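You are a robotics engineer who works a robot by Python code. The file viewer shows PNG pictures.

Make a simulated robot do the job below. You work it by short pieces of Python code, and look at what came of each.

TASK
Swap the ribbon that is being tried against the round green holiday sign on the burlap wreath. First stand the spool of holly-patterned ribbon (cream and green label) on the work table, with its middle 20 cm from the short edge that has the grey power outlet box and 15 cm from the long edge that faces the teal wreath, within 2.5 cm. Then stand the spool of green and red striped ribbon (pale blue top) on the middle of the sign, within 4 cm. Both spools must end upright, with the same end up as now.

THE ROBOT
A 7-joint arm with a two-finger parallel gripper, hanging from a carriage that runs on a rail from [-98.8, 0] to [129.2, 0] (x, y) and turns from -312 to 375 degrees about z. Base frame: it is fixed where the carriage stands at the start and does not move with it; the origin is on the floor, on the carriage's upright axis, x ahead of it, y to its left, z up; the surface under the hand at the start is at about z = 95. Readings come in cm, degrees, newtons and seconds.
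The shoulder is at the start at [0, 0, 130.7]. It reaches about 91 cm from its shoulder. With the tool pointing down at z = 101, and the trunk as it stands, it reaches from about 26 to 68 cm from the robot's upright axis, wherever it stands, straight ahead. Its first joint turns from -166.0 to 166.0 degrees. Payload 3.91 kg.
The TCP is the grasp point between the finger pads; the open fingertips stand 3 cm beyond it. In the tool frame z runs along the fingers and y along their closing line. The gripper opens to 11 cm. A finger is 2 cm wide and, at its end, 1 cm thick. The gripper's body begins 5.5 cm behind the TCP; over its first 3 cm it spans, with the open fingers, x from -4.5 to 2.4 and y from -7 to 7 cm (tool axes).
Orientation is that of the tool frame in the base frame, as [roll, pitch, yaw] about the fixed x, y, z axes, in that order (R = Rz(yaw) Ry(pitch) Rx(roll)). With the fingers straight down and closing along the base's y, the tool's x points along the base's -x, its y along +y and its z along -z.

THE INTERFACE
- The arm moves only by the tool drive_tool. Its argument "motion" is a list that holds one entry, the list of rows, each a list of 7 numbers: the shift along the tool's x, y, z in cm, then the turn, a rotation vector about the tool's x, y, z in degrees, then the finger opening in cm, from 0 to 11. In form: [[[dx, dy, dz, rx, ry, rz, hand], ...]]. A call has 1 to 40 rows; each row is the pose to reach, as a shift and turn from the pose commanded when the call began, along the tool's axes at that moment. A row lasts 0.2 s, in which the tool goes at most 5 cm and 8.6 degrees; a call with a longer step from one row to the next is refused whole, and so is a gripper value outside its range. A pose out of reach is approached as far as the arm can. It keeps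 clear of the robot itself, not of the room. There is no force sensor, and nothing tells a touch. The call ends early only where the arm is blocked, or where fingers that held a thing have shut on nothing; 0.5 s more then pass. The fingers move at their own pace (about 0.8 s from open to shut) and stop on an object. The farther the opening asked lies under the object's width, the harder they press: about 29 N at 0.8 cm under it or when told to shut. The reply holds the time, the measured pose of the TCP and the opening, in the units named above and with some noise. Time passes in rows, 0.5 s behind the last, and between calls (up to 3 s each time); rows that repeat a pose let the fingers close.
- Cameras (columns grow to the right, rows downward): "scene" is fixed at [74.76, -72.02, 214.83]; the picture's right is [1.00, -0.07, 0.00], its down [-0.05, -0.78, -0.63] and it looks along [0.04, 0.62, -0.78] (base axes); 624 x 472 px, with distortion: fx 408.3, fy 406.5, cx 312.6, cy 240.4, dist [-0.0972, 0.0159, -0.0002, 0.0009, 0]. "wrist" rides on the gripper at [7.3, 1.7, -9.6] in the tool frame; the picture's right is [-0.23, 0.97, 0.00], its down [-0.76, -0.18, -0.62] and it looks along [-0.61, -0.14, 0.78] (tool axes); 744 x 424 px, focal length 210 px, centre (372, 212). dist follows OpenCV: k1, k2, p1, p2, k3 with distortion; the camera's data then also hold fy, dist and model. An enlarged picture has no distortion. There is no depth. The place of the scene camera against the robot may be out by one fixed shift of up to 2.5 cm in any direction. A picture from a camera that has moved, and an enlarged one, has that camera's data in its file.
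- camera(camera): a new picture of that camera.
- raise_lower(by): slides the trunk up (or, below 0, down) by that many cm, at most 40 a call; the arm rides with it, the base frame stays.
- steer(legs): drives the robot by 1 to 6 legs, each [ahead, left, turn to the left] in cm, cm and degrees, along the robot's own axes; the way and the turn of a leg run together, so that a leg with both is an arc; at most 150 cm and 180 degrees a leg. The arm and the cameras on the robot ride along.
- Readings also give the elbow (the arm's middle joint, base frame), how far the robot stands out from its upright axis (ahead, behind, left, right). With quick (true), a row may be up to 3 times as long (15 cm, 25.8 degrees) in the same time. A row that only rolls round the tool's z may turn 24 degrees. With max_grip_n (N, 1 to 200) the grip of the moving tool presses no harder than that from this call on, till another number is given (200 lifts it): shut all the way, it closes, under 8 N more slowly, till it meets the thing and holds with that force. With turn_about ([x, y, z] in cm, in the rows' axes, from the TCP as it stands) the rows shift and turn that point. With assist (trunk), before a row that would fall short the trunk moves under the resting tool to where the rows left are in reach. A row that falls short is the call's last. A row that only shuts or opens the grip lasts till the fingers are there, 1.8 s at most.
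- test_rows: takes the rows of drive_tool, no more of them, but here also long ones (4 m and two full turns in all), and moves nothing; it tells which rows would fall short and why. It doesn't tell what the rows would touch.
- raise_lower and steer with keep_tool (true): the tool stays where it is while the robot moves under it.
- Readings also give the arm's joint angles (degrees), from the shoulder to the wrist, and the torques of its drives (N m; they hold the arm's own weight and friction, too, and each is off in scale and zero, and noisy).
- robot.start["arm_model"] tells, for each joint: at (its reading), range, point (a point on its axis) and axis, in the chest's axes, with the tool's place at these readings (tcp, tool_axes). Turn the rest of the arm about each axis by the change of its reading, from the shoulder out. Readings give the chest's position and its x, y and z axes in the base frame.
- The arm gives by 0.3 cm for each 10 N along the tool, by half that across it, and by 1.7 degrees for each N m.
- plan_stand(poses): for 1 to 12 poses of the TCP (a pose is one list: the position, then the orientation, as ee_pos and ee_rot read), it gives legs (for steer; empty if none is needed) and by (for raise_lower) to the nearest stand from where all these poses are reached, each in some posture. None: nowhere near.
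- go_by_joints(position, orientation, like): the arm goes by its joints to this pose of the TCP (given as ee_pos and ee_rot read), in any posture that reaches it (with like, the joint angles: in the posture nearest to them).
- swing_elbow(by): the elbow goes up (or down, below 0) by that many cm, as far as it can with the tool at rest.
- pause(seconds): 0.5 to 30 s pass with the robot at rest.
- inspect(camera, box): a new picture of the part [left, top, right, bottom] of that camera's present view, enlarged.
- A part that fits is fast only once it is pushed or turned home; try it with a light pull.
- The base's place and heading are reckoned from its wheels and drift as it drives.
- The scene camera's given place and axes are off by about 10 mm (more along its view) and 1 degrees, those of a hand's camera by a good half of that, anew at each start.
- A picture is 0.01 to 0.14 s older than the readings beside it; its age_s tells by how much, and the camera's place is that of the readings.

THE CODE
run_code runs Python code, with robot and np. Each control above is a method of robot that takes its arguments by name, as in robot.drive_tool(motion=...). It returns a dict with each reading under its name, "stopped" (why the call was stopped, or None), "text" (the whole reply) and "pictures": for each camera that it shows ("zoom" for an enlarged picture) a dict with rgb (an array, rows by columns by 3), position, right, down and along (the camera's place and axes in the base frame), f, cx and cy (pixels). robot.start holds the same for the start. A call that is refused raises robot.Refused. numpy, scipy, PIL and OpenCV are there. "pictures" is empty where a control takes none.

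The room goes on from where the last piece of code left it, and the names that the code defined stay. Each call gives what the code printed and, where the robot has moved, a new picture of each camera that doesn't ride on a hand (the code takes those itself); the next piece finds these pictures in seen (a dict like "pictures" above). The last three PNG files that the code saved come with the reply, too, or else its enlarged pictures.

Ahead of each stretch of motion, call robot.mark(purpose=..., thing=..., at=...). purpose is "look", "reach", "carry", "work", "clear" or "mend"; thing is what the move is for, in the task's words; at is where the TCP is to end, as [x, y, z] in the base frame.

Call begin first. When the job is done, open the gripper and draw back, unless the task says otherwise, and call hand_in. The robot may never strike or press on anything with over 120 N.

Request:
begin()

```text
The code runs in /workdir/runs/start0.
time_s: 0.0
ee_pos: [34.67, 31.85, 134.78]
ee_rot: [179.9, 0.0, -180.0]
gripper_width: 10.99
joint angles: [-89.2, 101.9, 63.2, 94.4, -105.3, -115.2, -11.4]
joint torques: [0.42, 16.79, -8.3, -1.51, -0.09, -0.01, 0.0]
elbow: [3.94, 34.54, 139.99]
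trunk travel left (down, up): [-23.0, 35.0]
robot x, y, heading: [0.07, 0.06, 0.1]
stands out: [39.4, 9.4, 41.4, 9.4]
chest position: [0.01, 0.03, 130.7]
chest axes: [[1.0, 0.0, 0.0], [0.0, 1.0, 0.0], [0.0, 0.0, 1.0]]
at 0 s; pictures: scene
```

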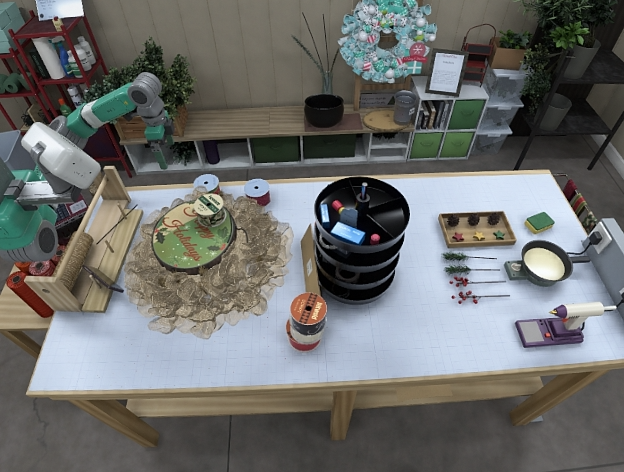

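```python
print(robot.start.keys())
for k,v in robot.start.items():
    if k not in('pictures',): print(k,v)
p=robot.start['pictures']['scene']
print({k:v for k,v in p.items() if k!='rgb'})
from PIL import Image
def save(pic,name,s=1):
    im=Image.fromarray(pic['rgb'])
    if s!=1: im=im.resize((int(im.width*s),int(im.height*s)),Image.LANCZOS)
    im.save(name)
z=robot.inspect(camera='scene',box=[140,160,300,280]);z1=z['pictures']['zoom'];print({k:v for k,v in z1.items() if k!='rgb'},z1['rgb'].shape)
save(z1,'z1.png',1.6)
w=robot.camera(camera='wrist');w0=w['pictures']['wrist'];print({k:v for k,v in w0.items() if k!='rgb'})
save(w0,'w0.png',2)
save(p,'s0.png',2.5)
```

```text
dict_keys(['stopped', 'text', 'time_s', 'ee_pos', 'ee_rot', 'gripper_width', 'joint angles', 'joint torques', 'elbow', 'trunk travel left (down, up)', 'robot x, y, heading', 'stands out', 'chest position', 'chest axes', 'pictures', 'arm_model'])
stopped None
text time_s: 0.0
ee_pos: [34.67, 31.85, 134.78]
ee_rot: [179.9, 0.0, -180.0]
gripper_width: 10.99
joint angles: [-89.2, 101.9, 63.2, 94.4, -105.3, -115.2, -11.4]
joint torques: [0.42, 16.79, -8.3, -1.51, -0.09, -0.01, 0.0]
elbow: [3.94, 34.54, 139.99]
trunk travel left (down, up): [-23.0, 35.0]
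robot x, y, heading: [0.07, 0.06, 0.1]
stands out: [39.4, 9.4, 41.4, 9.4]
chest position: [0.01, 0.03, 130.7]
chest axes: [[1.0, 0.0, 0.0], [0.0, 1.0, 0.0], [0.0, 0.0, 1.0]]
time_s 0.0
ee_pos [34.67, 31.85, 134.78]
ee_rot [179.9, 0.0, -180.0]
gripper_width 10.99
joint angles [-89.2, 101.9, 63.2, 94.4, -105.3, -115.2, -11.4]
joint torques [0.42, 16.79, -8.3, -1.51, -0.09, -0.01, 0.0]
elbow [3.94, 34.54, 139.99]
trunk travel left (down, up) [-23.0, 35.0]
robot x, y, heading [0.07, 0.06, 0.1]
stands out [39.4, 9.4, 41.4, 9.4]
chest position [0.01, 0.03, 130.7]
chest axes [[1.0, 0.0, 0.0], [0.0, 1.0, 0.0], [0.0, 0.0, 1.0]]
arm_model {'at': [-89.2, 101.86, 63.16, 94.35, -105.29, -115.17, -11.43], 'range': [[-164.0, 164.0], [-66.0, 124.0], [-147.0, 147.0], [2.0, 147.0], [-164.0, 164.0], [-115.0, 115.0], [-172.0, 172.0]], 'point': [[0.0, 0.0, 10.28], [0.0, 0.0, 0.0], [0.15, 10.44, 2.19], [3.83, 34.4, 8.97], [13.91, 36.06, 14.55], [34.69, 31.86, 24.5], [34.69, 31.86, 17.5]], 'axis': [[0.0, 0.0, -1.0], [0.9999, -0.014, 0.0], [0.0137, 0.9786, 0.2055], [0.4541, 0.177, -0.8732], [0.8873, -0.1792, 0.425], [-0.1981, -0.9802, 0.0003], [-0.0003, -0.0002, -1.0]], 'slides': [False, False, False, False, False, False, False], 'tcp': [34.69, 31.86, 4.0], 'tool_axes': [[-1.0, -0.0001, 0.0003], [-0.0001, 1.0, -0.0002], [-0.0003, -0.0002, -1.0]]}
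{'position': array([ 74.76, -72.02, 214.83]), 'right': array([ 0.9978, -0.0659,  0.    ]), 'down': array([-0.0514, -0.7779, -0.6263]), 'along': array([ 0.0413,  0.6249, -0.7796]), 'f': 408.3, 'cx': 312.6, 'cy': 240.4, 'fy': 406.5, 'dist': array([-0.0972,  0.0159, -0.0002,  0.0009,  0.    ]), 'model': 'radial', 'age_s': 0.098}
{'position': array([ 74.76, -72.02, 214.83]), 'right': array([ 0.9978, -0.0659,  0.    ]), 'down': array([-0.0514, -0.7779, -0.6263]), 'along': array([ 0.0413,  0.6249, -0.7796]), 'f': 1553.6, 'cx': 671.7, 'cy': 315.3, 'age_s': 0.098} (471, 624, 3)
{'position': array([ 27.44,  33.61, 144.38]), 'right': array([2.264e-01, 9.741e-01, 1.000e-04]), 'down': array([ 0.7622, -0.1773,  0.6226]), 'along': array([ 0.6065, -0.1408, -0.7825]), 'f': 209.6, 'cx': 372.0, 'cy': 212.0, 'age_s': 0.025}
at 0 s; pictures: z1.png, w0.png, s0.png
```

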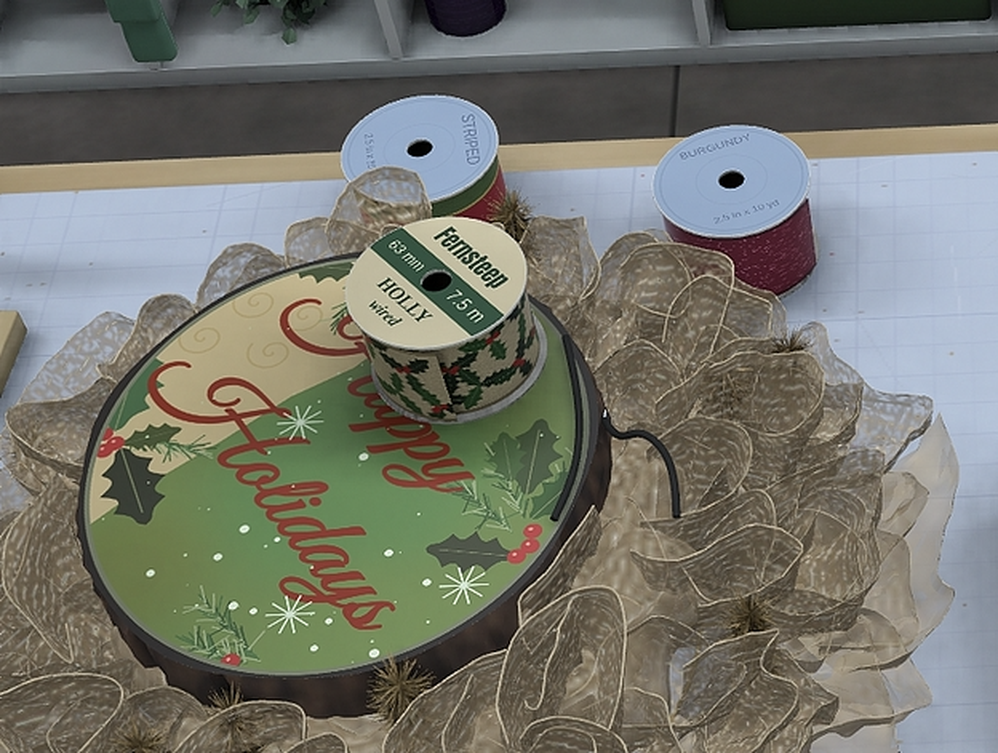

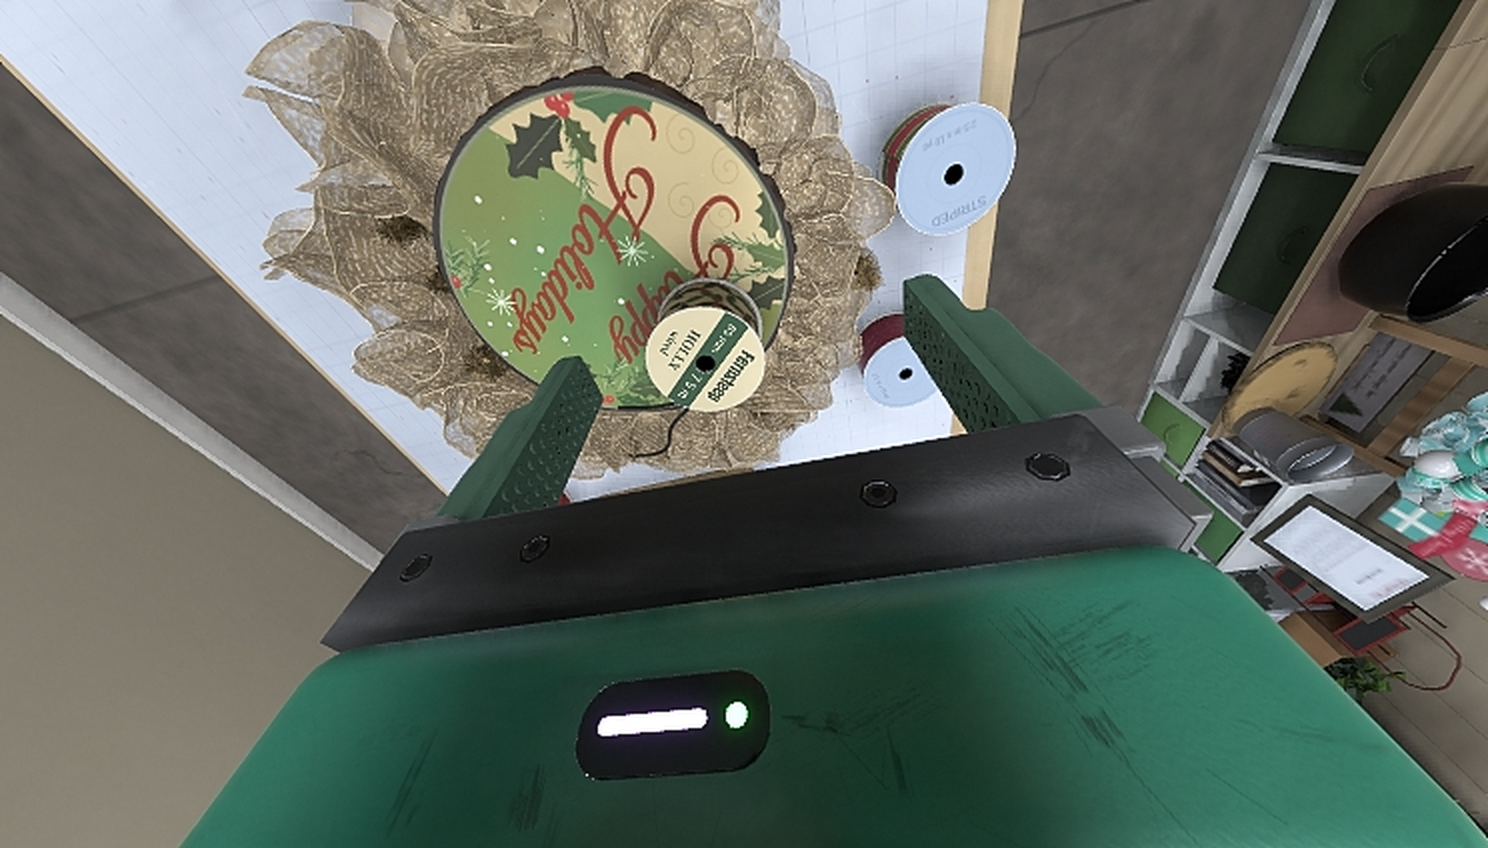

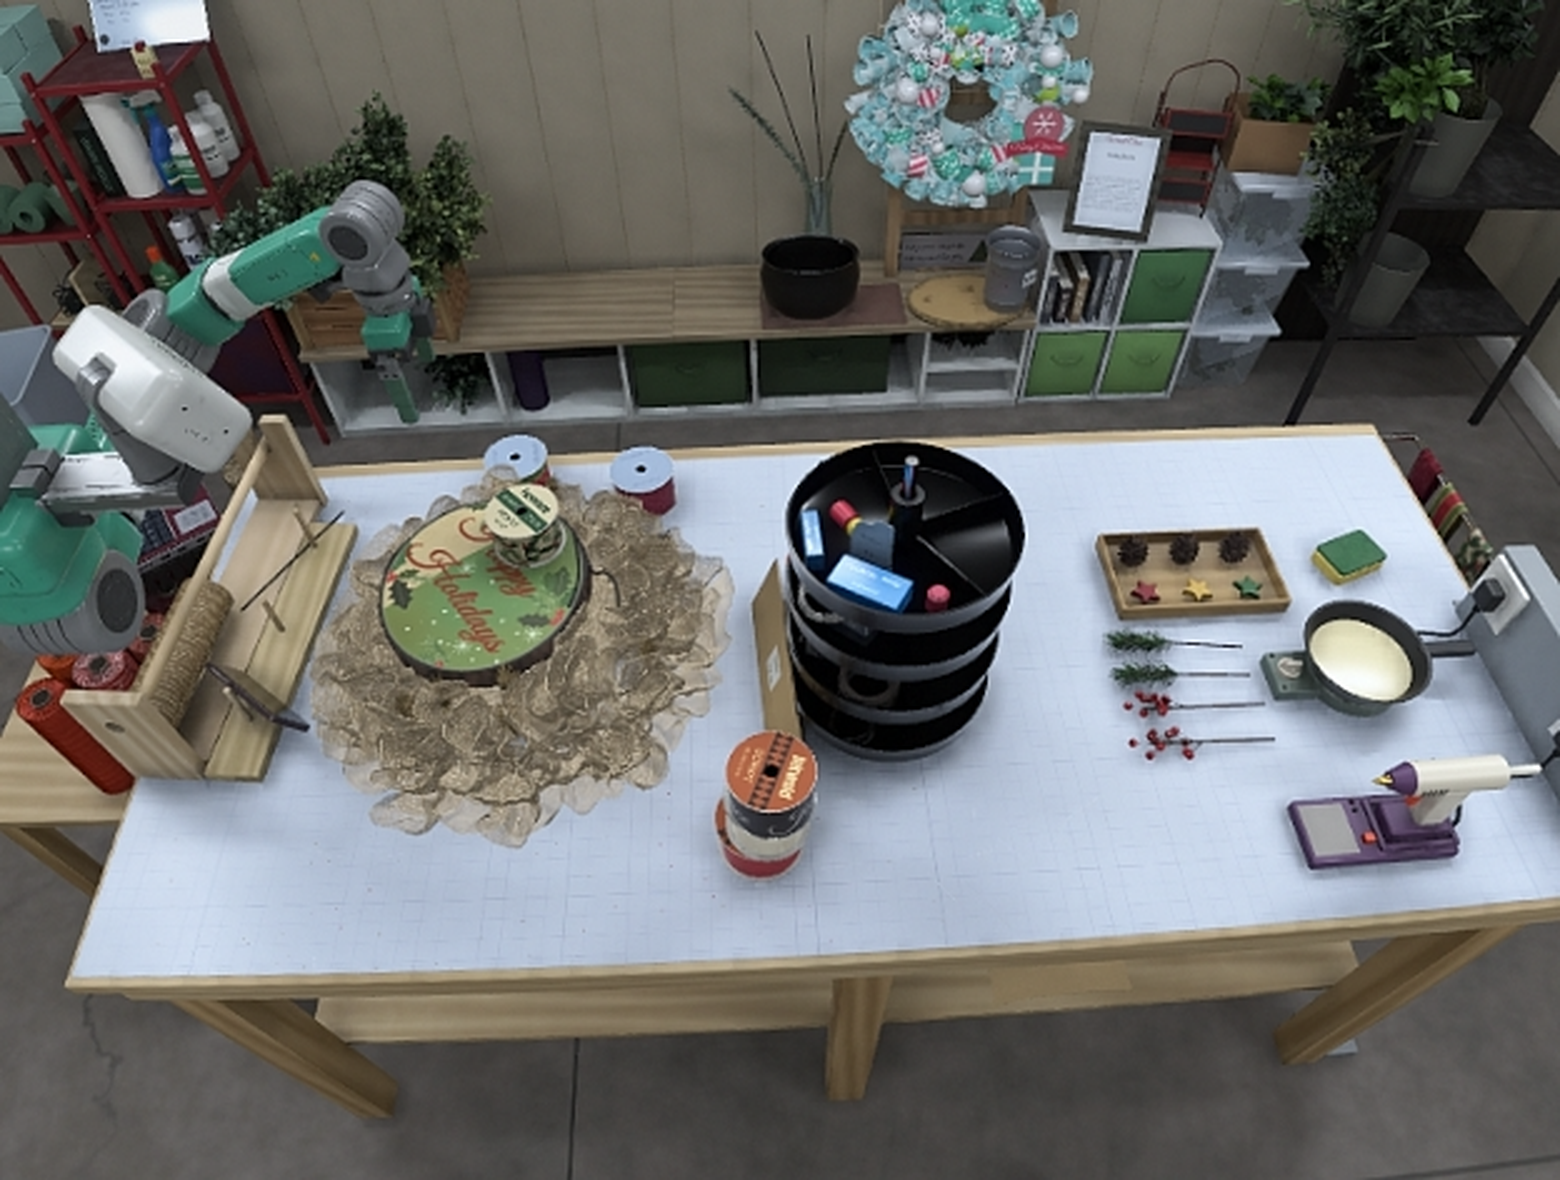

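```python
import cv2
from scipy.spatial.transform import Rotation as Rot
def ray(p,u,v):
    if 'dist' in p and p.get('dist') is not None:
        K=np.array([[p['f'],0,p['cx']],[0,p.get('fy',p['f']),p['cy']],[0,0,1]])
        x,y=cv2.undistortPointsIter(np.array([[[u,v]]],float),K,np.array(p['dist'],float),None,None,(3,100,1e-9))[0,0]
    else:
        x=(u-p['cx'])/p['f'];y=(v-p['cy'])/p.get('fy',p['f'])
    d=np.array(p['right'])*x+np.array(p['down'])*y+np.array(p['along'])
    return np.array(p['position'],float),d/np.linalg.norm(d)
def atz(p,u,v,z):
    o,d=ray(p,u,v);return o+d*(z-o[2])/d[2]
def proj(p,X):
    X=np.atleast_2d(np.array(X,float))-p['position']
    c=np.stack([X@p['right'],X@p['down'],X@p['along']],1)
    K=np.array([[p['f'],0,p['cx']],[0,p.get('fy',p['f']),p['cy']],[0,0,1]])
    d=np.array(p['dist'],float) if p.get('dist') is not None else np.zeros(5)
    return cv2.projectPoints(c,np.zeros(3),np.zeros(3),K,d)[0][:,0]
def tri(*rs):
    A=np.zeros((3,3));b=np.zeros(3)
    for o,d in rs:
        M=np.eye(3)-np.outer(d,d);A+=M;b+=M@o
    X=np.linalg.solve(A,b)
    return X,[round(float(np.linalg.norm(np.cross(X-o,d))),2) for o,d in rs]
def zoom(cam,box,name=None,s=1.6):
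    z=robot.inspect(camera=cam,box=box)['pictures']['zoom']
    if name: save(z,name,s)
    return z
s0=robot.start['pictures']['scene']
np.set_printoptions(precision=2,suppress=True)
for n,a,b in [('holly',(436,280),(705,362)),('striped',(420,148),(954,174)),('burg',(731,180),(906,374))]:
    print(n,tri(ray(z1,(a[0]+.5)/1.6-.5,(a[1]+.5)/1.6-.5),ray(w0,b[0]/2,b[1]/2)))
z2=zoom('scene',[464,150,624,270],'z2.png')
z3=zoom('scene',[0,60,200,280],'z3.png')
zw=zoom('wrist',[200,10,540,230],'zw.png',2)
```

```text
holly (array([ 44.76,  26.82, 113.8 ]), [0.83, 0.83])
striped (array([ 38.52,  51.69, 100.56]), [1.22, 1.22])
burg (array([ 59.49,  47.63, 100.2 ]), [1.0, 1.0])
at 0 s; pictures: z2.png, z3.png, zw.png
```

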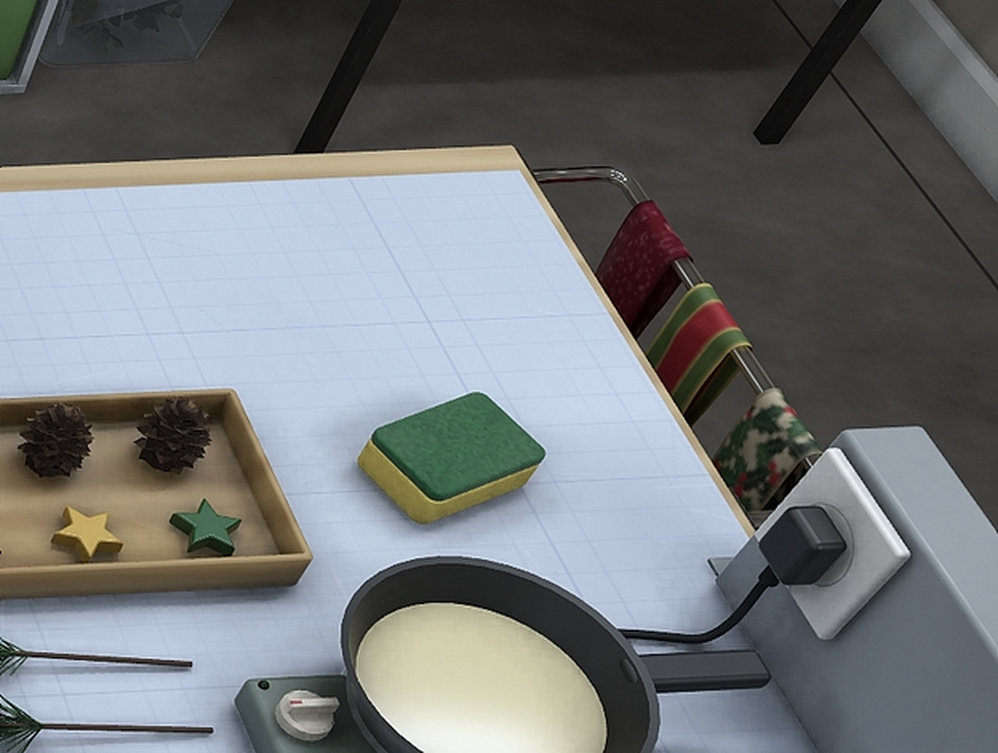

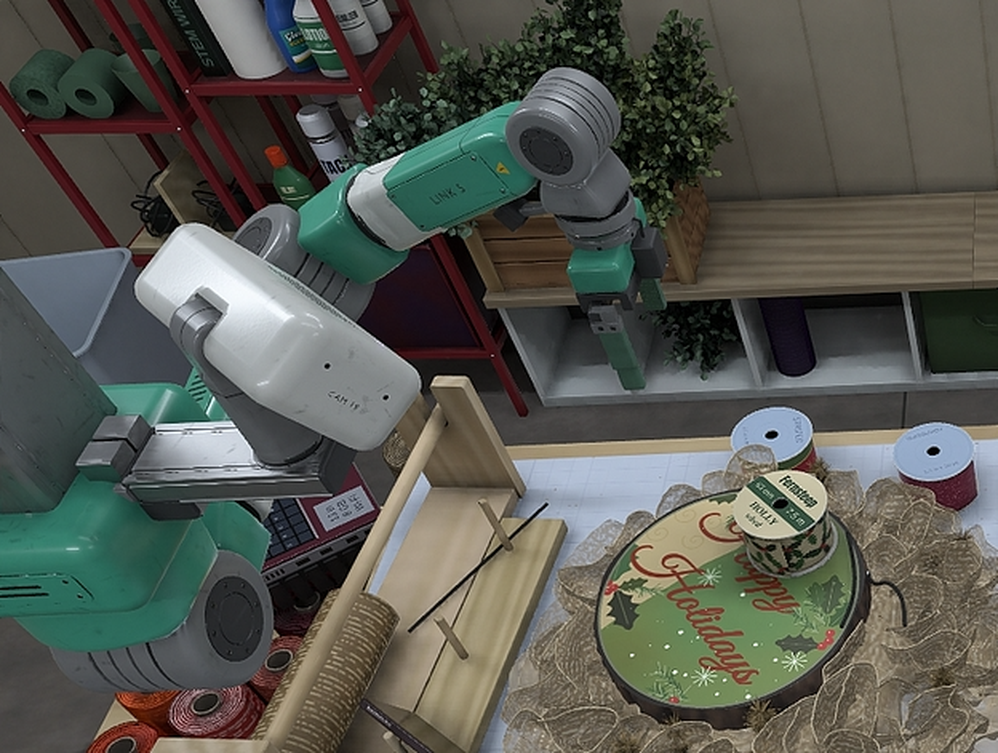

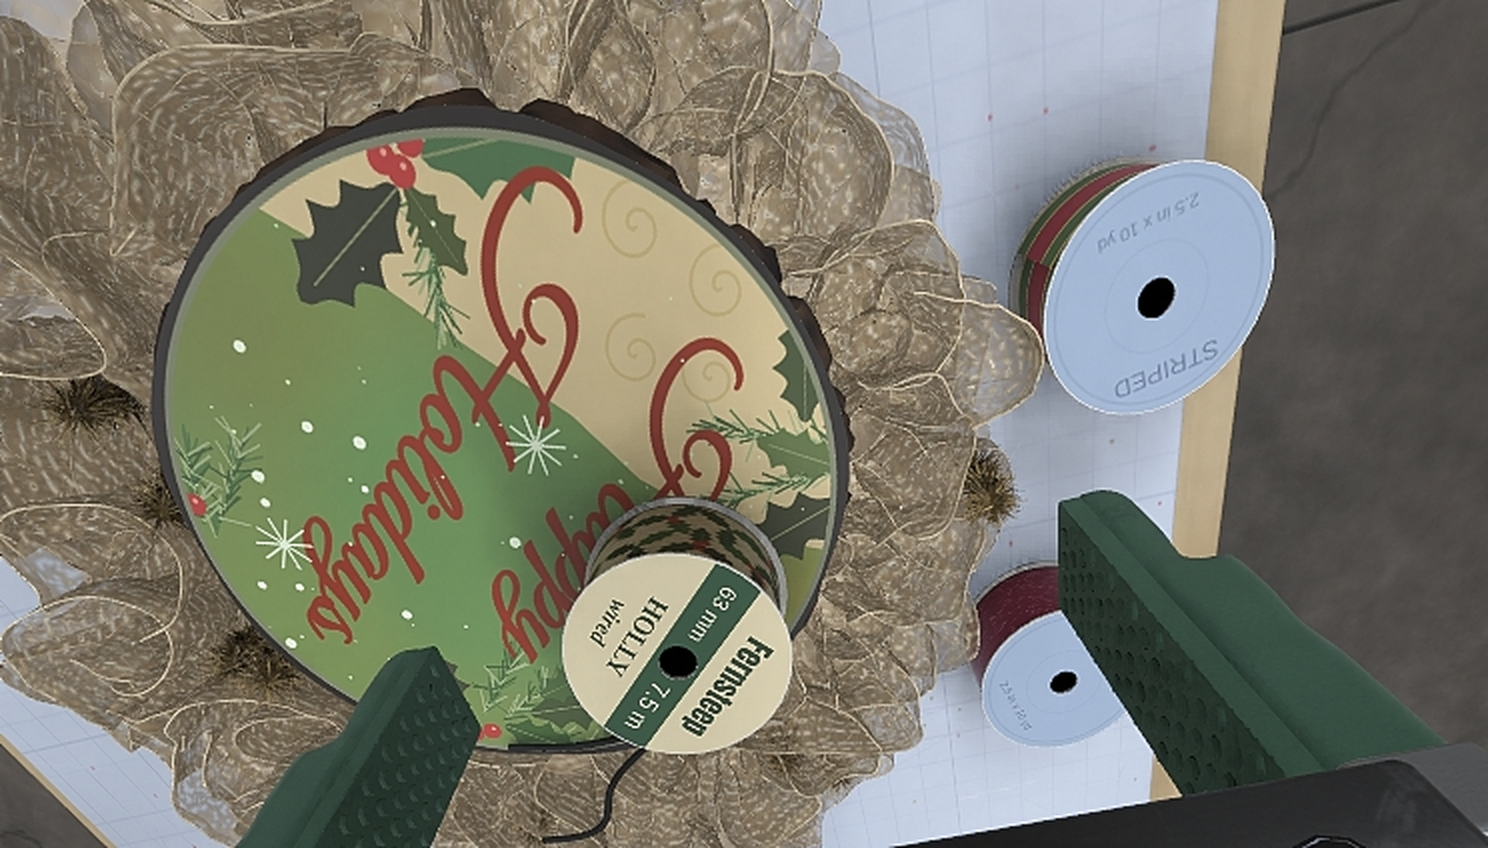

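```python
z4=zoom('scene',[130,105,210,180],'z4.png',2)
z5=zoom('scene',[270,160,450,360],'z5.png',2)
z6=zoom('scene',[170,165,274,243],'z6.png',2)
for z in (z4,z5,z6,zw): print({k:v for k,v in z.items() if k in('f','cx','cy')},z['rgb'].shape)
ee=np.array(robot.start['ee_pos'])
for dx in(-1,1):
  for dy in (-6.5,-5.5,5.5,6.5):
    print(dx,dy,(proj(z4,ee+[dx,dy,-3])+.5)*2-.5,(proj(zw,ee+[dx,dy,-3])+.5)*2-.5)
```

```text
{'f': 2428.8, 'cx': 1180.8, 'cy': 834.9} (471, 624, 3)
{'f': 941.3, 'cx': 200.1, 'cy': 188.7} (471, 624, 3)
{'f': 2396.1, 'cx': 850.5, 'cy': 453.4} (471, 624, 3)
{'f': 403.9, 'cx': 375.9, 'cy': 389.3} (424, 744, 3)
-1 -6.5 [[503.04 822.72]] [[390.08 690.04]]
-1 -5.5 [[509.79 796.63]] [[440.27 679.42]]
-1 5.5 [[579.9  525.99]] [[1063.58  547.48]]
-1 6.5 [[585.91 502.78]] [[1127.62  533.93]]
1 -6.5 [[582.46 819.26]] [[440.36 773.68]]
1 -5.5 [[588.82 793.2 ]] [[487.16 764.61]]
1 5.5 [[654.75 522.91]] [[1062.75  653.06]]
1 6.5 [[660.4  499.73]] [[1121.31  641.71]]
at 0 s; pictures: z4.png, z5.png, z6.png
```

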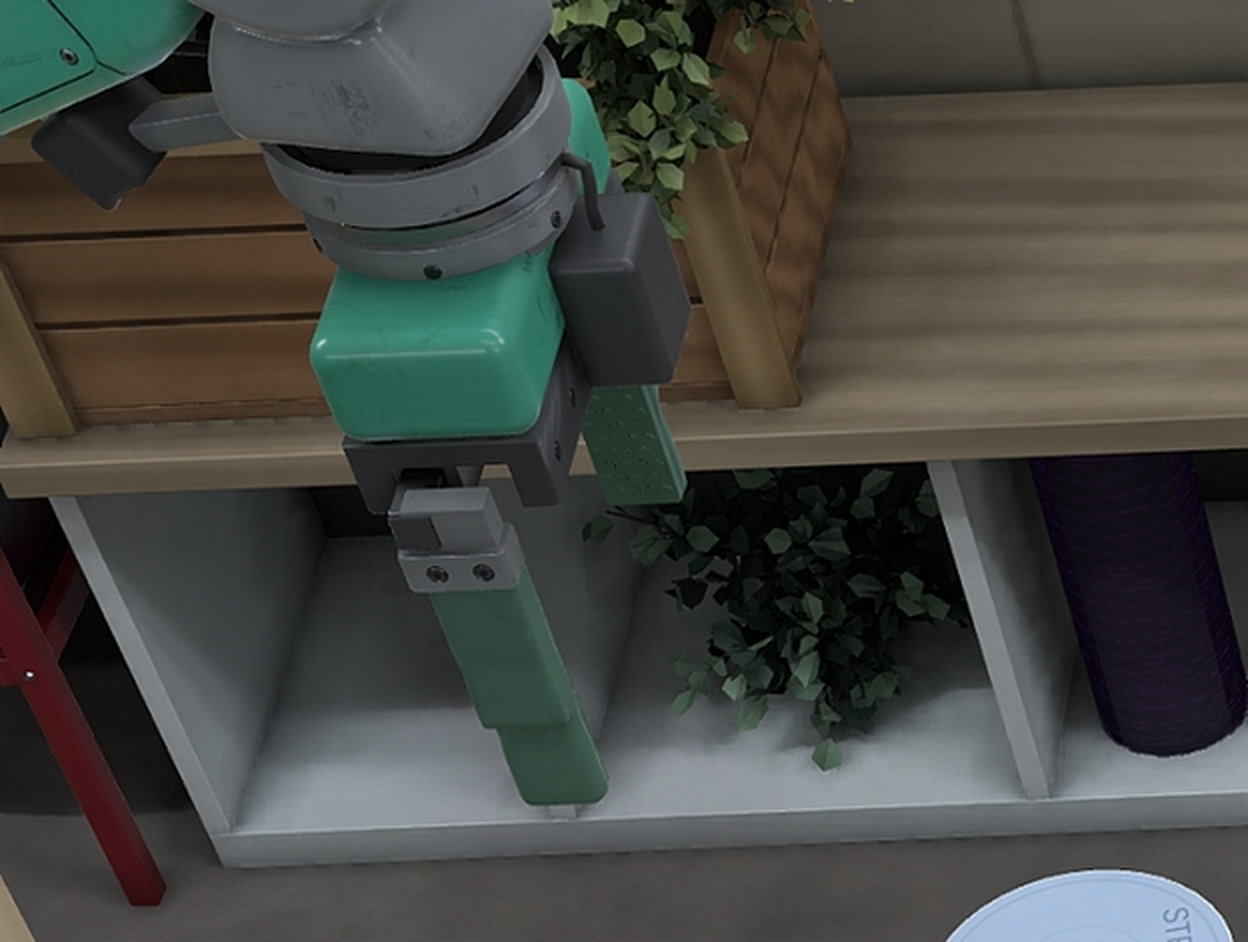

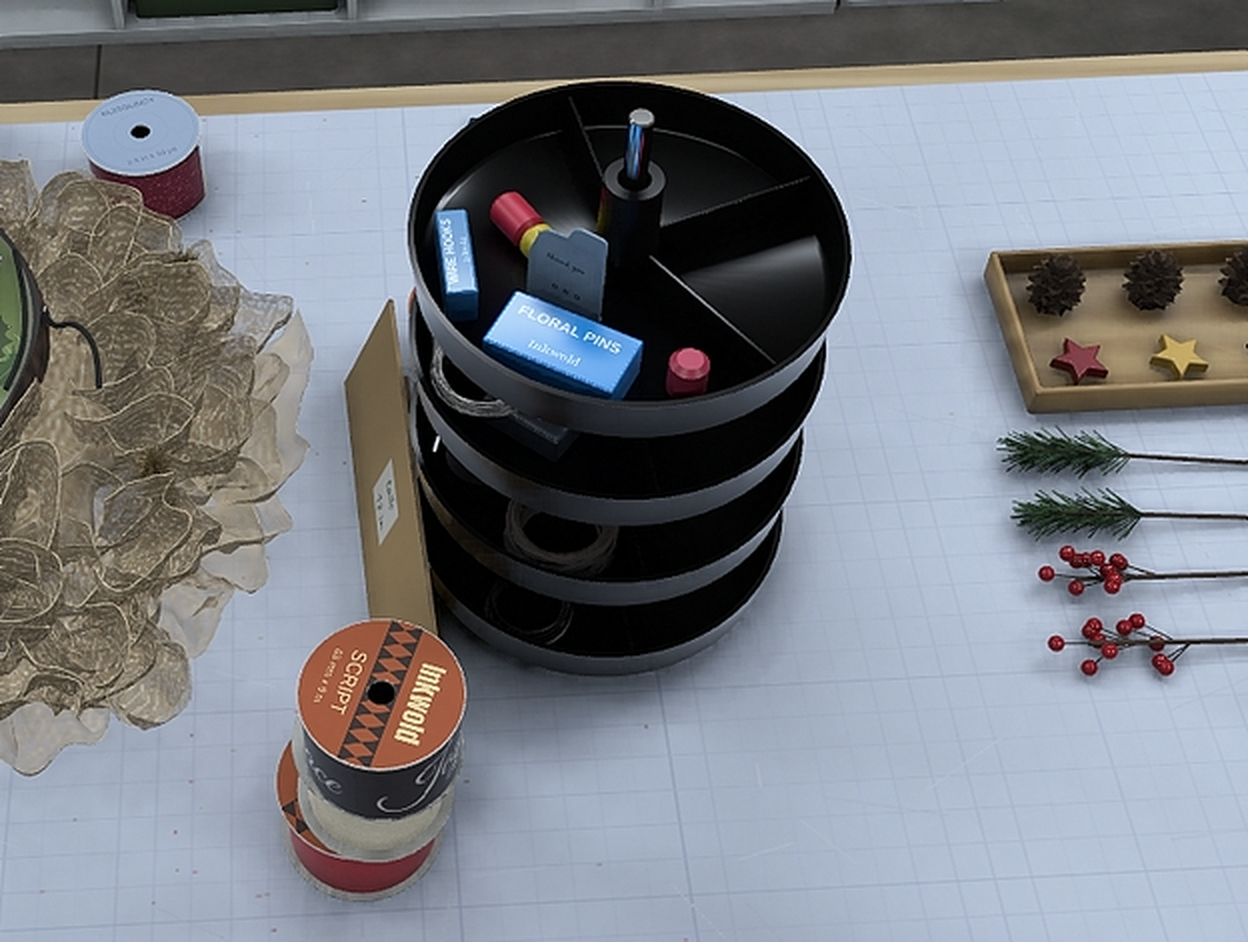

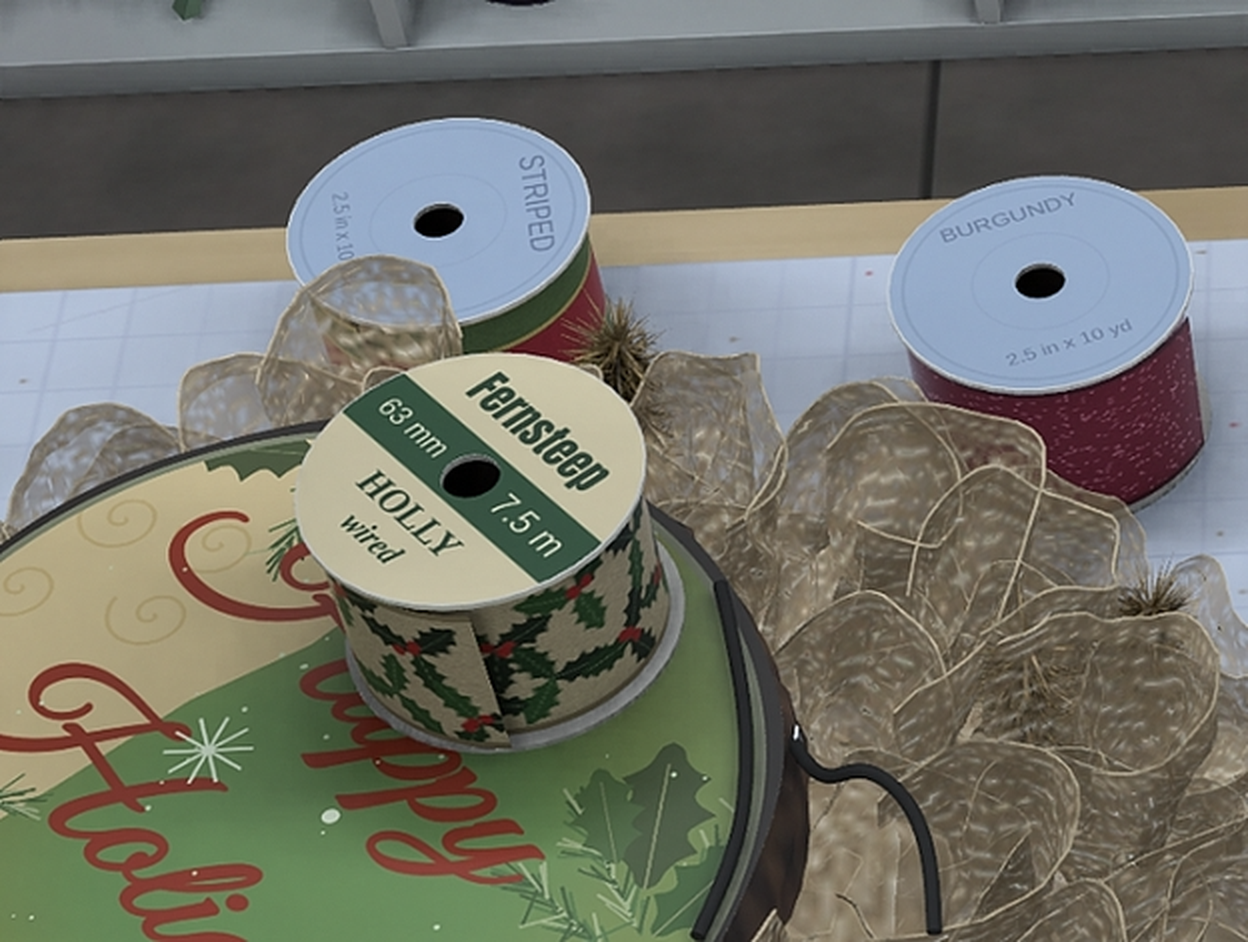

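```python
z7=zoom('scene',[490,160,594,238],'z7.png',2)
z8=zoom('scene',[10,320,130,410],'z8.png',2)
z9=zoom('scene',[140,190,250,280],'z9.png',2)
for z in (z7,z8,z9): print({k:v for k,v in z.items() if k in('f','cx','cy')},z['rgb'].shape)
```

```text
{'f': 2214.6, 'cx': -979.2, 'cy': 472.2} (471, 624, 3)
{'f': 1830.3, 'cx': 1463.3, 'cy': -359.9} (471, 624, 3)
{'f': 2085.9, 'cx': 922.1, 'cy': 263.7} (471, 624, 3)
at 0 s; pictures: z7.png, z8.png, z9.png
```

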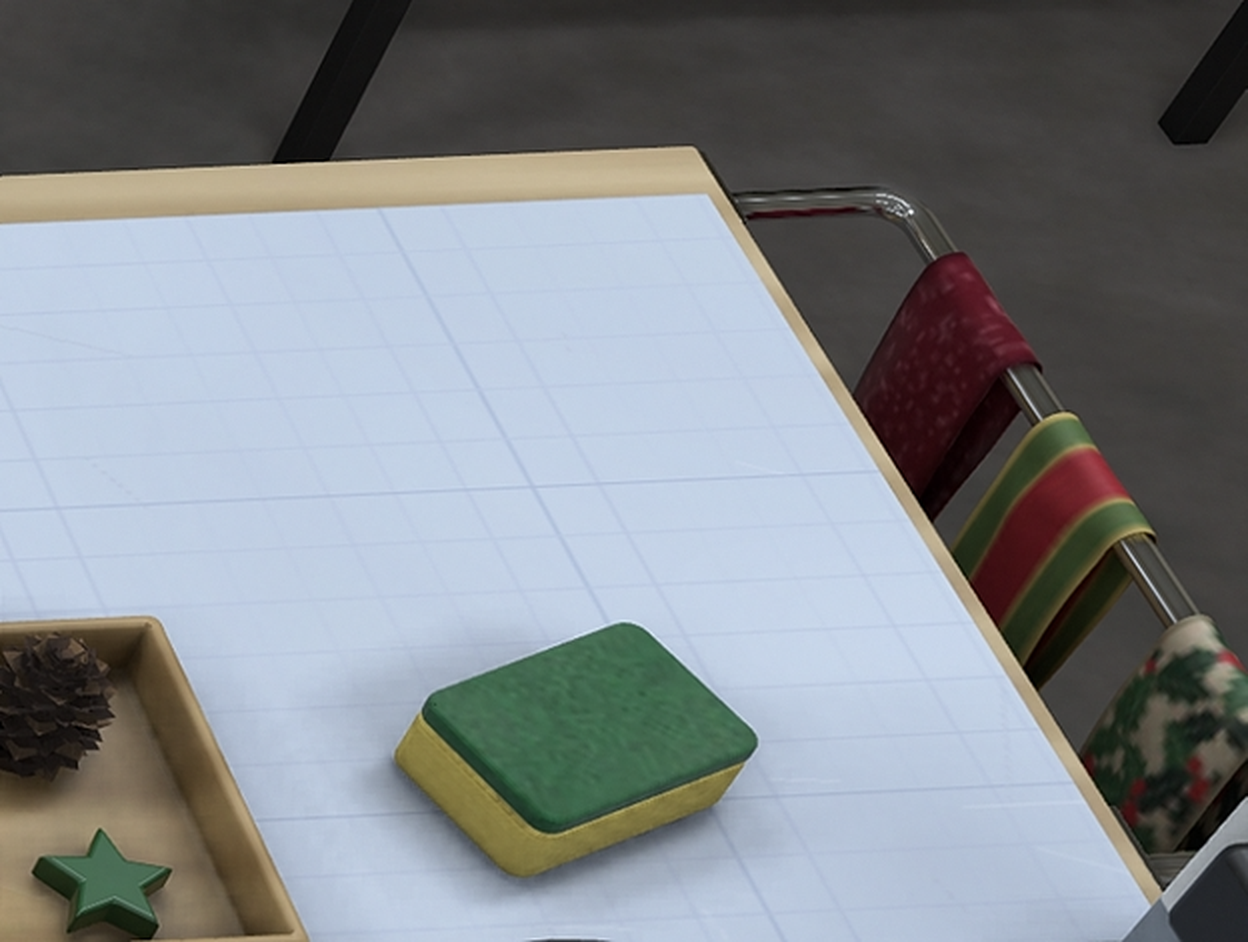

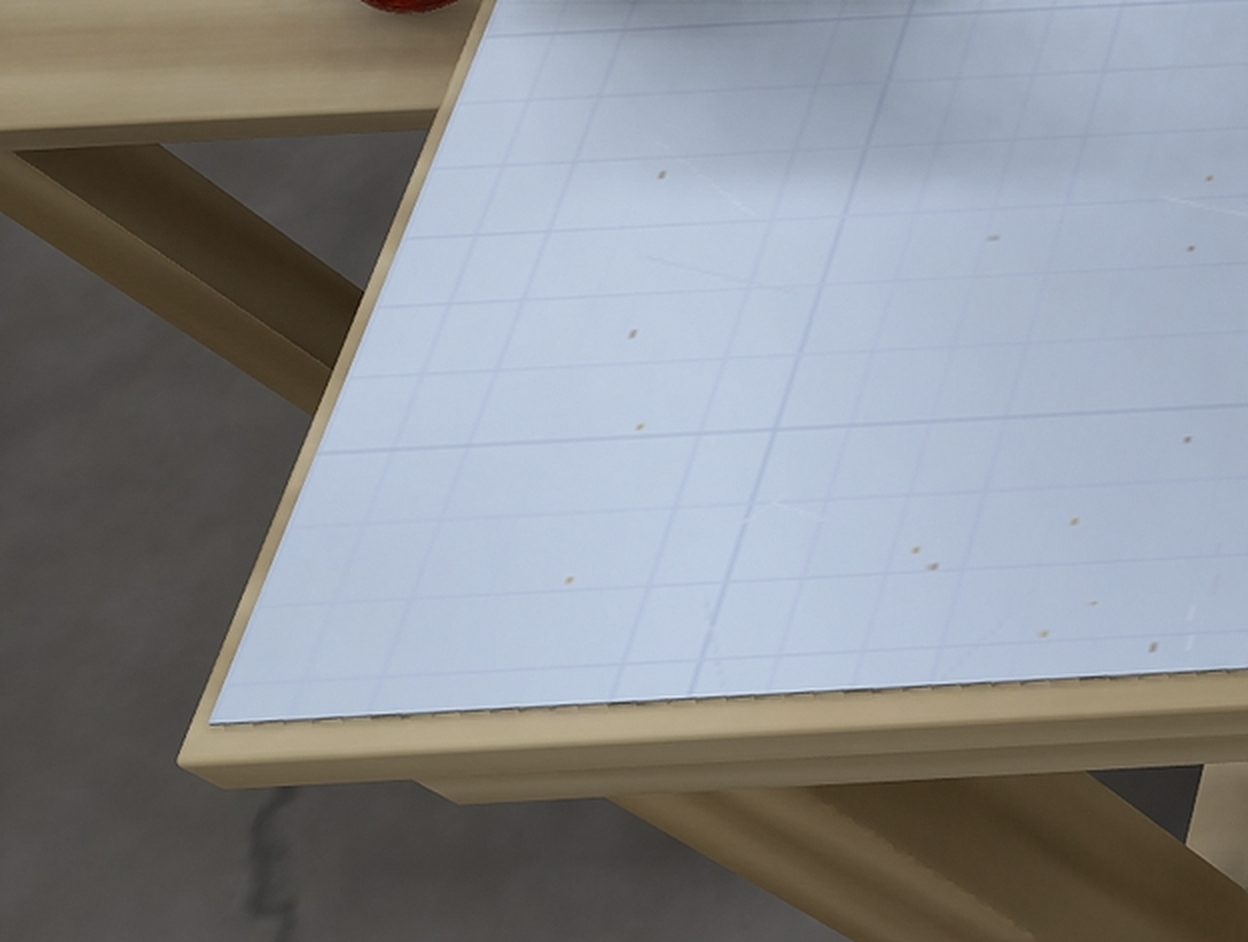

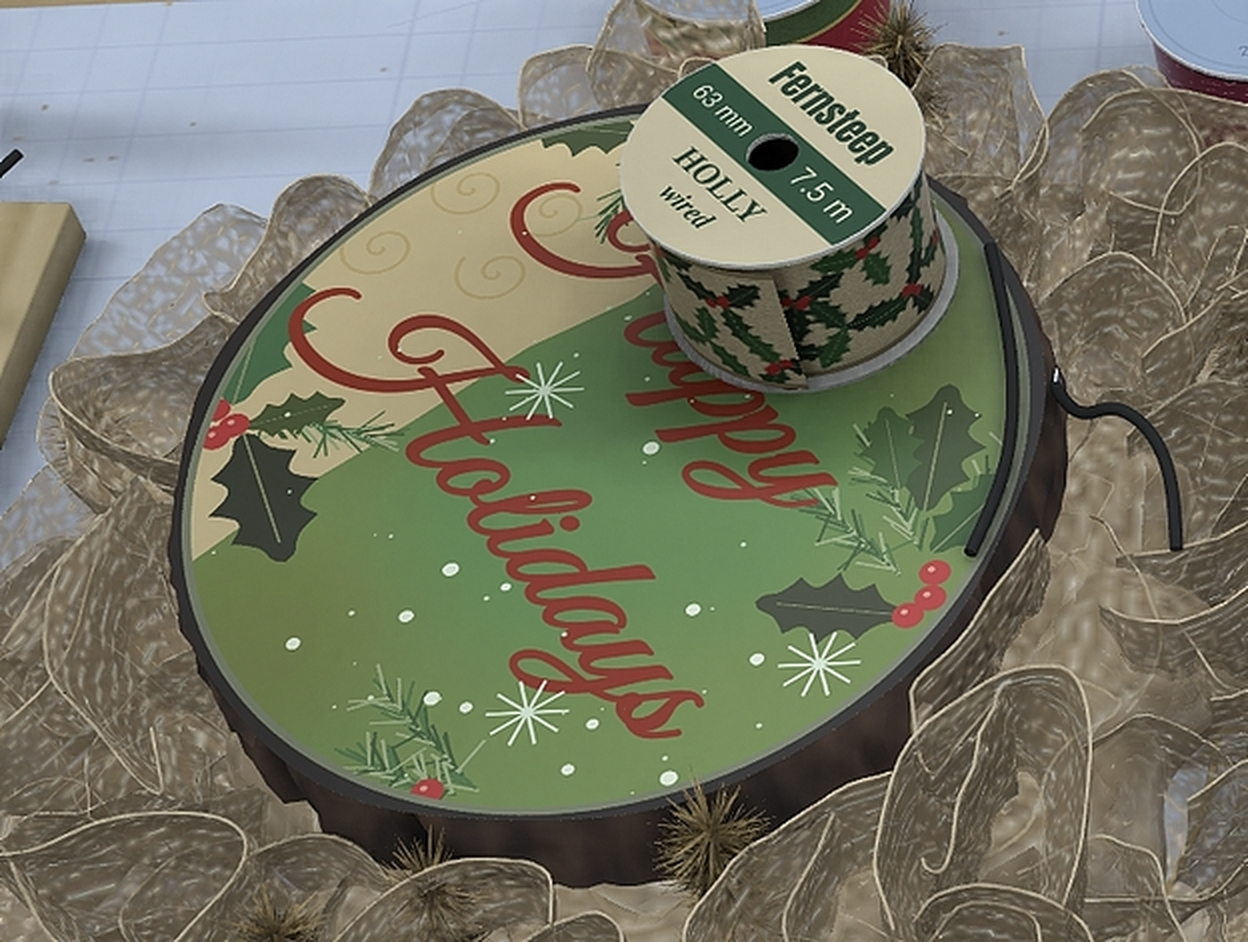

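```python
from scipy.optimize import least_squares
from scipy.ndimage import map_coordinates, gaussian_filter
def U(u,v,s=2): return np.array([(u+.5)/s-.5,(v+.5)/s-.5])
def edgepts(pic,a,b,n=12,w=5,ch='br'):
    im=pic['rgb'].astype(float)
    g=im[...,2] if ch=='br' else im.mean(2)
    g=gaussian_filter(g,0.7)
    a=np.array(a,float);b=np.array(b,float);t=(b-a)/np.linalg.norm(b-a);nn=np.array([-t[1],t[0]])
    out=[]
    s=np.arange(-w,w+.01,.1)
    for k in np.linspace(0,1,n):
        c=a+(b-a)*k
        pr=sum(map_coordinates(g,[c[1]+j*t[1]+s*nn[1],c[0]+j*t[0]+s*nn[0]],order=3,mode='nearest') for j in(-2,-1,0,1,2))
        gr=np.abs(np.gradient(pr));out.append(c+nn*s[gr.argmax()])
    return np.array(out)
# corrected cameras
CS=np.zeros(6);CW=np.zeros(6)
def isscene(p): return p['position'][2]>205
def cor(p,cs=None,cw=None):
    cs=CS if cs is None else cs;cw=CW if cw is None else cw
    A=np.stack([p['right'],p['down'],p['along']],1)
    c=cs if isscene(p) else cw
    A2=A@Rot.from_rotvec(np.radians(c[3:])).as_matrix()
    q=dict(p);q['position']=np.array(p['position'])+A@c[:3];q['right'],q['down'],q['along']=A2.T
    return q
PT={ # name: [(pic,uv)]
'holly':[(z6,U(470,477)),(zw,U(677,661))],
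'striped':[(z6,U(438,220)),(zw,U(1156,298))],
'burg':[(z6,U(1039,281)),(zw,U(1063,682))],
's_f1':[(z9,U(544,390)),(zw,U(536,445))],
's_f2':[(z9,U(527,713)),(zw,U(285,543))],
's_d1':[(z9,U(293,644)),(zw,U(239,346))],
's_d2':[(z9,U(450,569)),(zw,U(359,442))],
's_d3':[(z9,U(406,616)),(zw,U(307,427))],
's_d4':[(z9,U(669,778)),(zw,U(290,643))],
's_d5':[(z9,U(651,448)),(zw,U(515,542))],
's_b1':[(z9,U(907,615)),(zw,U(491,731))],
's_d6':[(z9,U(289,491)),(zw,U(361,270))],
's_d7':[(z9,U(524,232)),(zw,U(689,341))],
}
ee=np.array(robot.start['ee_pos'])
KN=[(z4,U(564,805),ee+[0,-6.5,-3]),(z4,U(644,503),ee+[0,5.5,-3]),
    (zw,U(1059,501),ee+[-1,5.5,-3]),(zw,U(1059,604),ee+[1,5.5,-3]),(zw,U(436,646),ee+[-1,-5.5,-3]),(zw,U(481,728),ee+[1,-5.5,-3])]
LN={'far':[(z7,edgepts(z7,U(10,224),U(690,195),4)),(z6,edgepts(z6,U(10,293),U(270,282),2)),(z5,edgepts(z5,U(780,91),U(1237,70),3,3)),(zw,edgepts(zw,U(1216,10),U(1206,140),2)),(zw,edgepts(zw,U(1182,425),U(1174,510),2)),(zw,edgepts(zw,U(1153,770),U(1152,785),1,3))],
'near':[(z8,edgepts(z8,U(230,721),U(1237,668),3,3)),(s0,edgepts(s0,U(600,953,2.5),U(1540,899,2.5),5,2)),(w0,edgepts(w0,U(20,70),U(440,478),5,4))],
'left':[(z8,edgepts(z8,U(215,708),U(492,12),4,3)),(s0,edgepts(s0,U(306,490,2.5),U(310,482,2.5),0,2))],
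'right':[(z7,edgepts(z7,U(716,207),U(1140,897),4,3))]}
for k,v in LN.items():
    for p,uv in v:
        print(k,isscene(p),[list(np.round(atz(p,*q,94)[:2],1)) for q in uv])
def bundle(PT,KN,LN,verbose=True,extra=None):
    names=list(PT)
    X0=[tri(*[ray(cor(p),*uv) for p,uv in PT[n]])[0] for n in names]
    x0=np.r_[CS,CW,[94,0,55,-35,0,185],np.ravel(X0)]
    def res(x):
        cs,cw=x[:6],x[6:12];zt,th,far,near,left,right=x[12:18];X=x[18:].reshape(-1,3)
        r=list(cs[:3]/[1.4,1.4,1.8])+list(cs[3:]/0.7)+list(cw[:3]/[.45,.45,.6])+list(cw[3:]/0.45)
        cache={}
        def C(p):
            if id(p) not in cache: cache[id(p)]=cor(p,cs,cw)
            return cache[id(p)]
        for n,Xi in zip(names,X):
            for p,uv in PT[n]: r+=list((proj(C(p),Xi)[0]-uv)/(0.8 if isscene(p) else max(.5,p['f']*0.002)))
            if n.startswith('t_'): r.append((Xi[2]-zt)/0.05)
        for p,uv,Xi in KN: r+=list((proj(C(p),Xi)[0]-uv)/2.0)
        e1=np.array([np.cos(np.radians(th)),np.sin(np.radians(th))]);e2=np.array([-e1[1],e1[0]])
        for k,e,c in(('far',e2,far),('near',e2,near),('left',e1,left),('right',e1,right)):
            for p,uvs in LN[k]:
                for uv in uvs: r.append((atz(C(p),*uv,zt)[:2]@e-c)/(0.08 if p['f']>500 else (0.15 if k!='near' else 0.4)))
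        if extra: r+=extra(dict(zip(names,X)),zt)
        return np.array(r)
    s=least_squares(res,x0)
    cov=np.linalg.inv(s.jac.T@s.jac);sd=np.sqrt(np.diag(cov))
    if verbose:
        print('cost',s.cost,len(s.fun),'max',np.abs(s.fun).max(),np.abs(s.fun).argmax());print('cs',s.x[:6],sd[:6]);print('cw',s.x[6:12],sd[6:12]);print('table',s.x[12:18],sd[12:18])
        for n,Xi,d in zip(names,s.x[18:].reshape(-1,3),sd[18:].reshape(-1,3)): print(n,Xi,d)
    return s.x[:6],s.x[6:12],s.x[12:18],dict(zip(names,s.x[18:].reshape(-1,3)))
CS,CW,TB,P=bundle(PT,KN,LN)
```

```text
far True [[np.float64(162.7), np.float64(56.8)], [np.float64(172.0), np.float64(56.8)], [np.float64(181.4), np.float64(56.7)], [np.float64(190.8), np.float64(56.7)]]
far True [[np.float64(22.2), np.float64(57.2)], [np.float64(31.5), np.float64(57.2)]]
far True [[np.float64(119.0), np.float64(57.0)], [np.float64(140.7), np.float64(56.9)], [np.float64(162.7), np.float64(56.8)]]
far False [[np.float64(27.8), np.float64(55.1)], [np.float64(32.6), np.float64(55.2)]]
far False [[np.float64(46.2), np.float64(55.3)], [np.float64(51.4), np.float64(55.3)]]
far False [[np.float64(72.7), np.float64(55.5)]]
near True [[np.float64(-9.3), np.float64(-28.8)], [np.float64(6.6), np.float64(-29.0)], [np.float64(22.6), np.float64(-29.2)]]
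near True [[np.float64(55.7), np.float64(-28.7)], [np.float64(84.0), np.float64(-28.0)], [np.float64(112.9), np.float64(-28.7)], [np.float64(143.0), np.float64(-30.2)], [np.float64(175.6), np.float64(-31.0)]]
near False [[np.float64(11.1), np.float64(-31.8)], [np.float64(19.6), np.float64(-31.7)], [np.float64(30.3), np.float64(-30.6)], [np.float64(45.6), np.float64(-31.1)], [np.float64(67.1), np.float64(-30.7)]]
left True [[np.float64(-10.0), np.float64(-28.3)], [np.float64(-9.9), np.float64(-20.7)], [np.float64(-9.8), np.float64(-12.4)], [np.float64(-9.8), np.float64(-3.5)]]
left True []
right True [[np.float64(191.4), np.float64(55.9)], [np.float64(191.1), np.float64(42.8)], [np.float64(190.9), np.float64(30.8)], [np.float64(190.6), np.float64(19.9)]]
cost 126.3845892552095 111 max 7.891052436819893 54
cs [ 2.15 -1.48  0.6  -0.64 -1.12 -0.63] [0.6  0.34 0.97 0.12 0.18 0.21]
cw [ 0.06  0.68  0.09 -0.11 -0.07  0.92] [0.08 0.07 0.08 0.24 0.26 0.21]
table [ 94.57   0.46  55.   -30.31 -10.09 188.01] [0.48 0.27 0.42 0.5  0.47 1.33]
holly [ 44.78  26.41 114.1 ] [0.11 0.11 0.21]
striped [ 38.37  50.69 101.53] [0.13 0.28 0.36]
burg [ 58.97  46.5  101.57] [0.22 0.26 0.35]
s_f1 [ 36.24  22.05 107.62] [0.09 0.13 0.26]
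s_f2 [ 37.61   8.65 107.47] [0.13 0.2  0.27]
s_d1 [ 29.67  11.77 107.52] [0.12 0.18 0.26]
s_d2 [ 34.27  14.55 107.57] [0.11 0.16 0.26]
s_d3 [ 33.15  12.69 107.56] [0.12 0.17 0.26]
s_d4 [ 42.47   5.81 107.54] [0.15 0.22 0.28]
s_d5 [ 40.18  19.31 107.6 ] [0.11 0.14 0.26]
s_b1 [ 49.48  12.67 106.84] [0.16 0.19 0.29]
s_d6 [ 28.46  18.07 107.65] [0.11 0.14 0.25]
s_d7 [ 34.16  29.8  107.05] [0.09 0.12 0.27]
at 0 s; pictures: none, as the robot has not moved
```

```python
z10=zoom('scene',[500,320,624,410],'z10.png',2)
z11=zoom('scene',[250,330,380,420],'z11.png',2)
zw2=zoom('wrist',[0,20,300,250],'zw2.png',2)
```

```text
at 0 s; pictures: z10.png, z11.png, zw2.png
```

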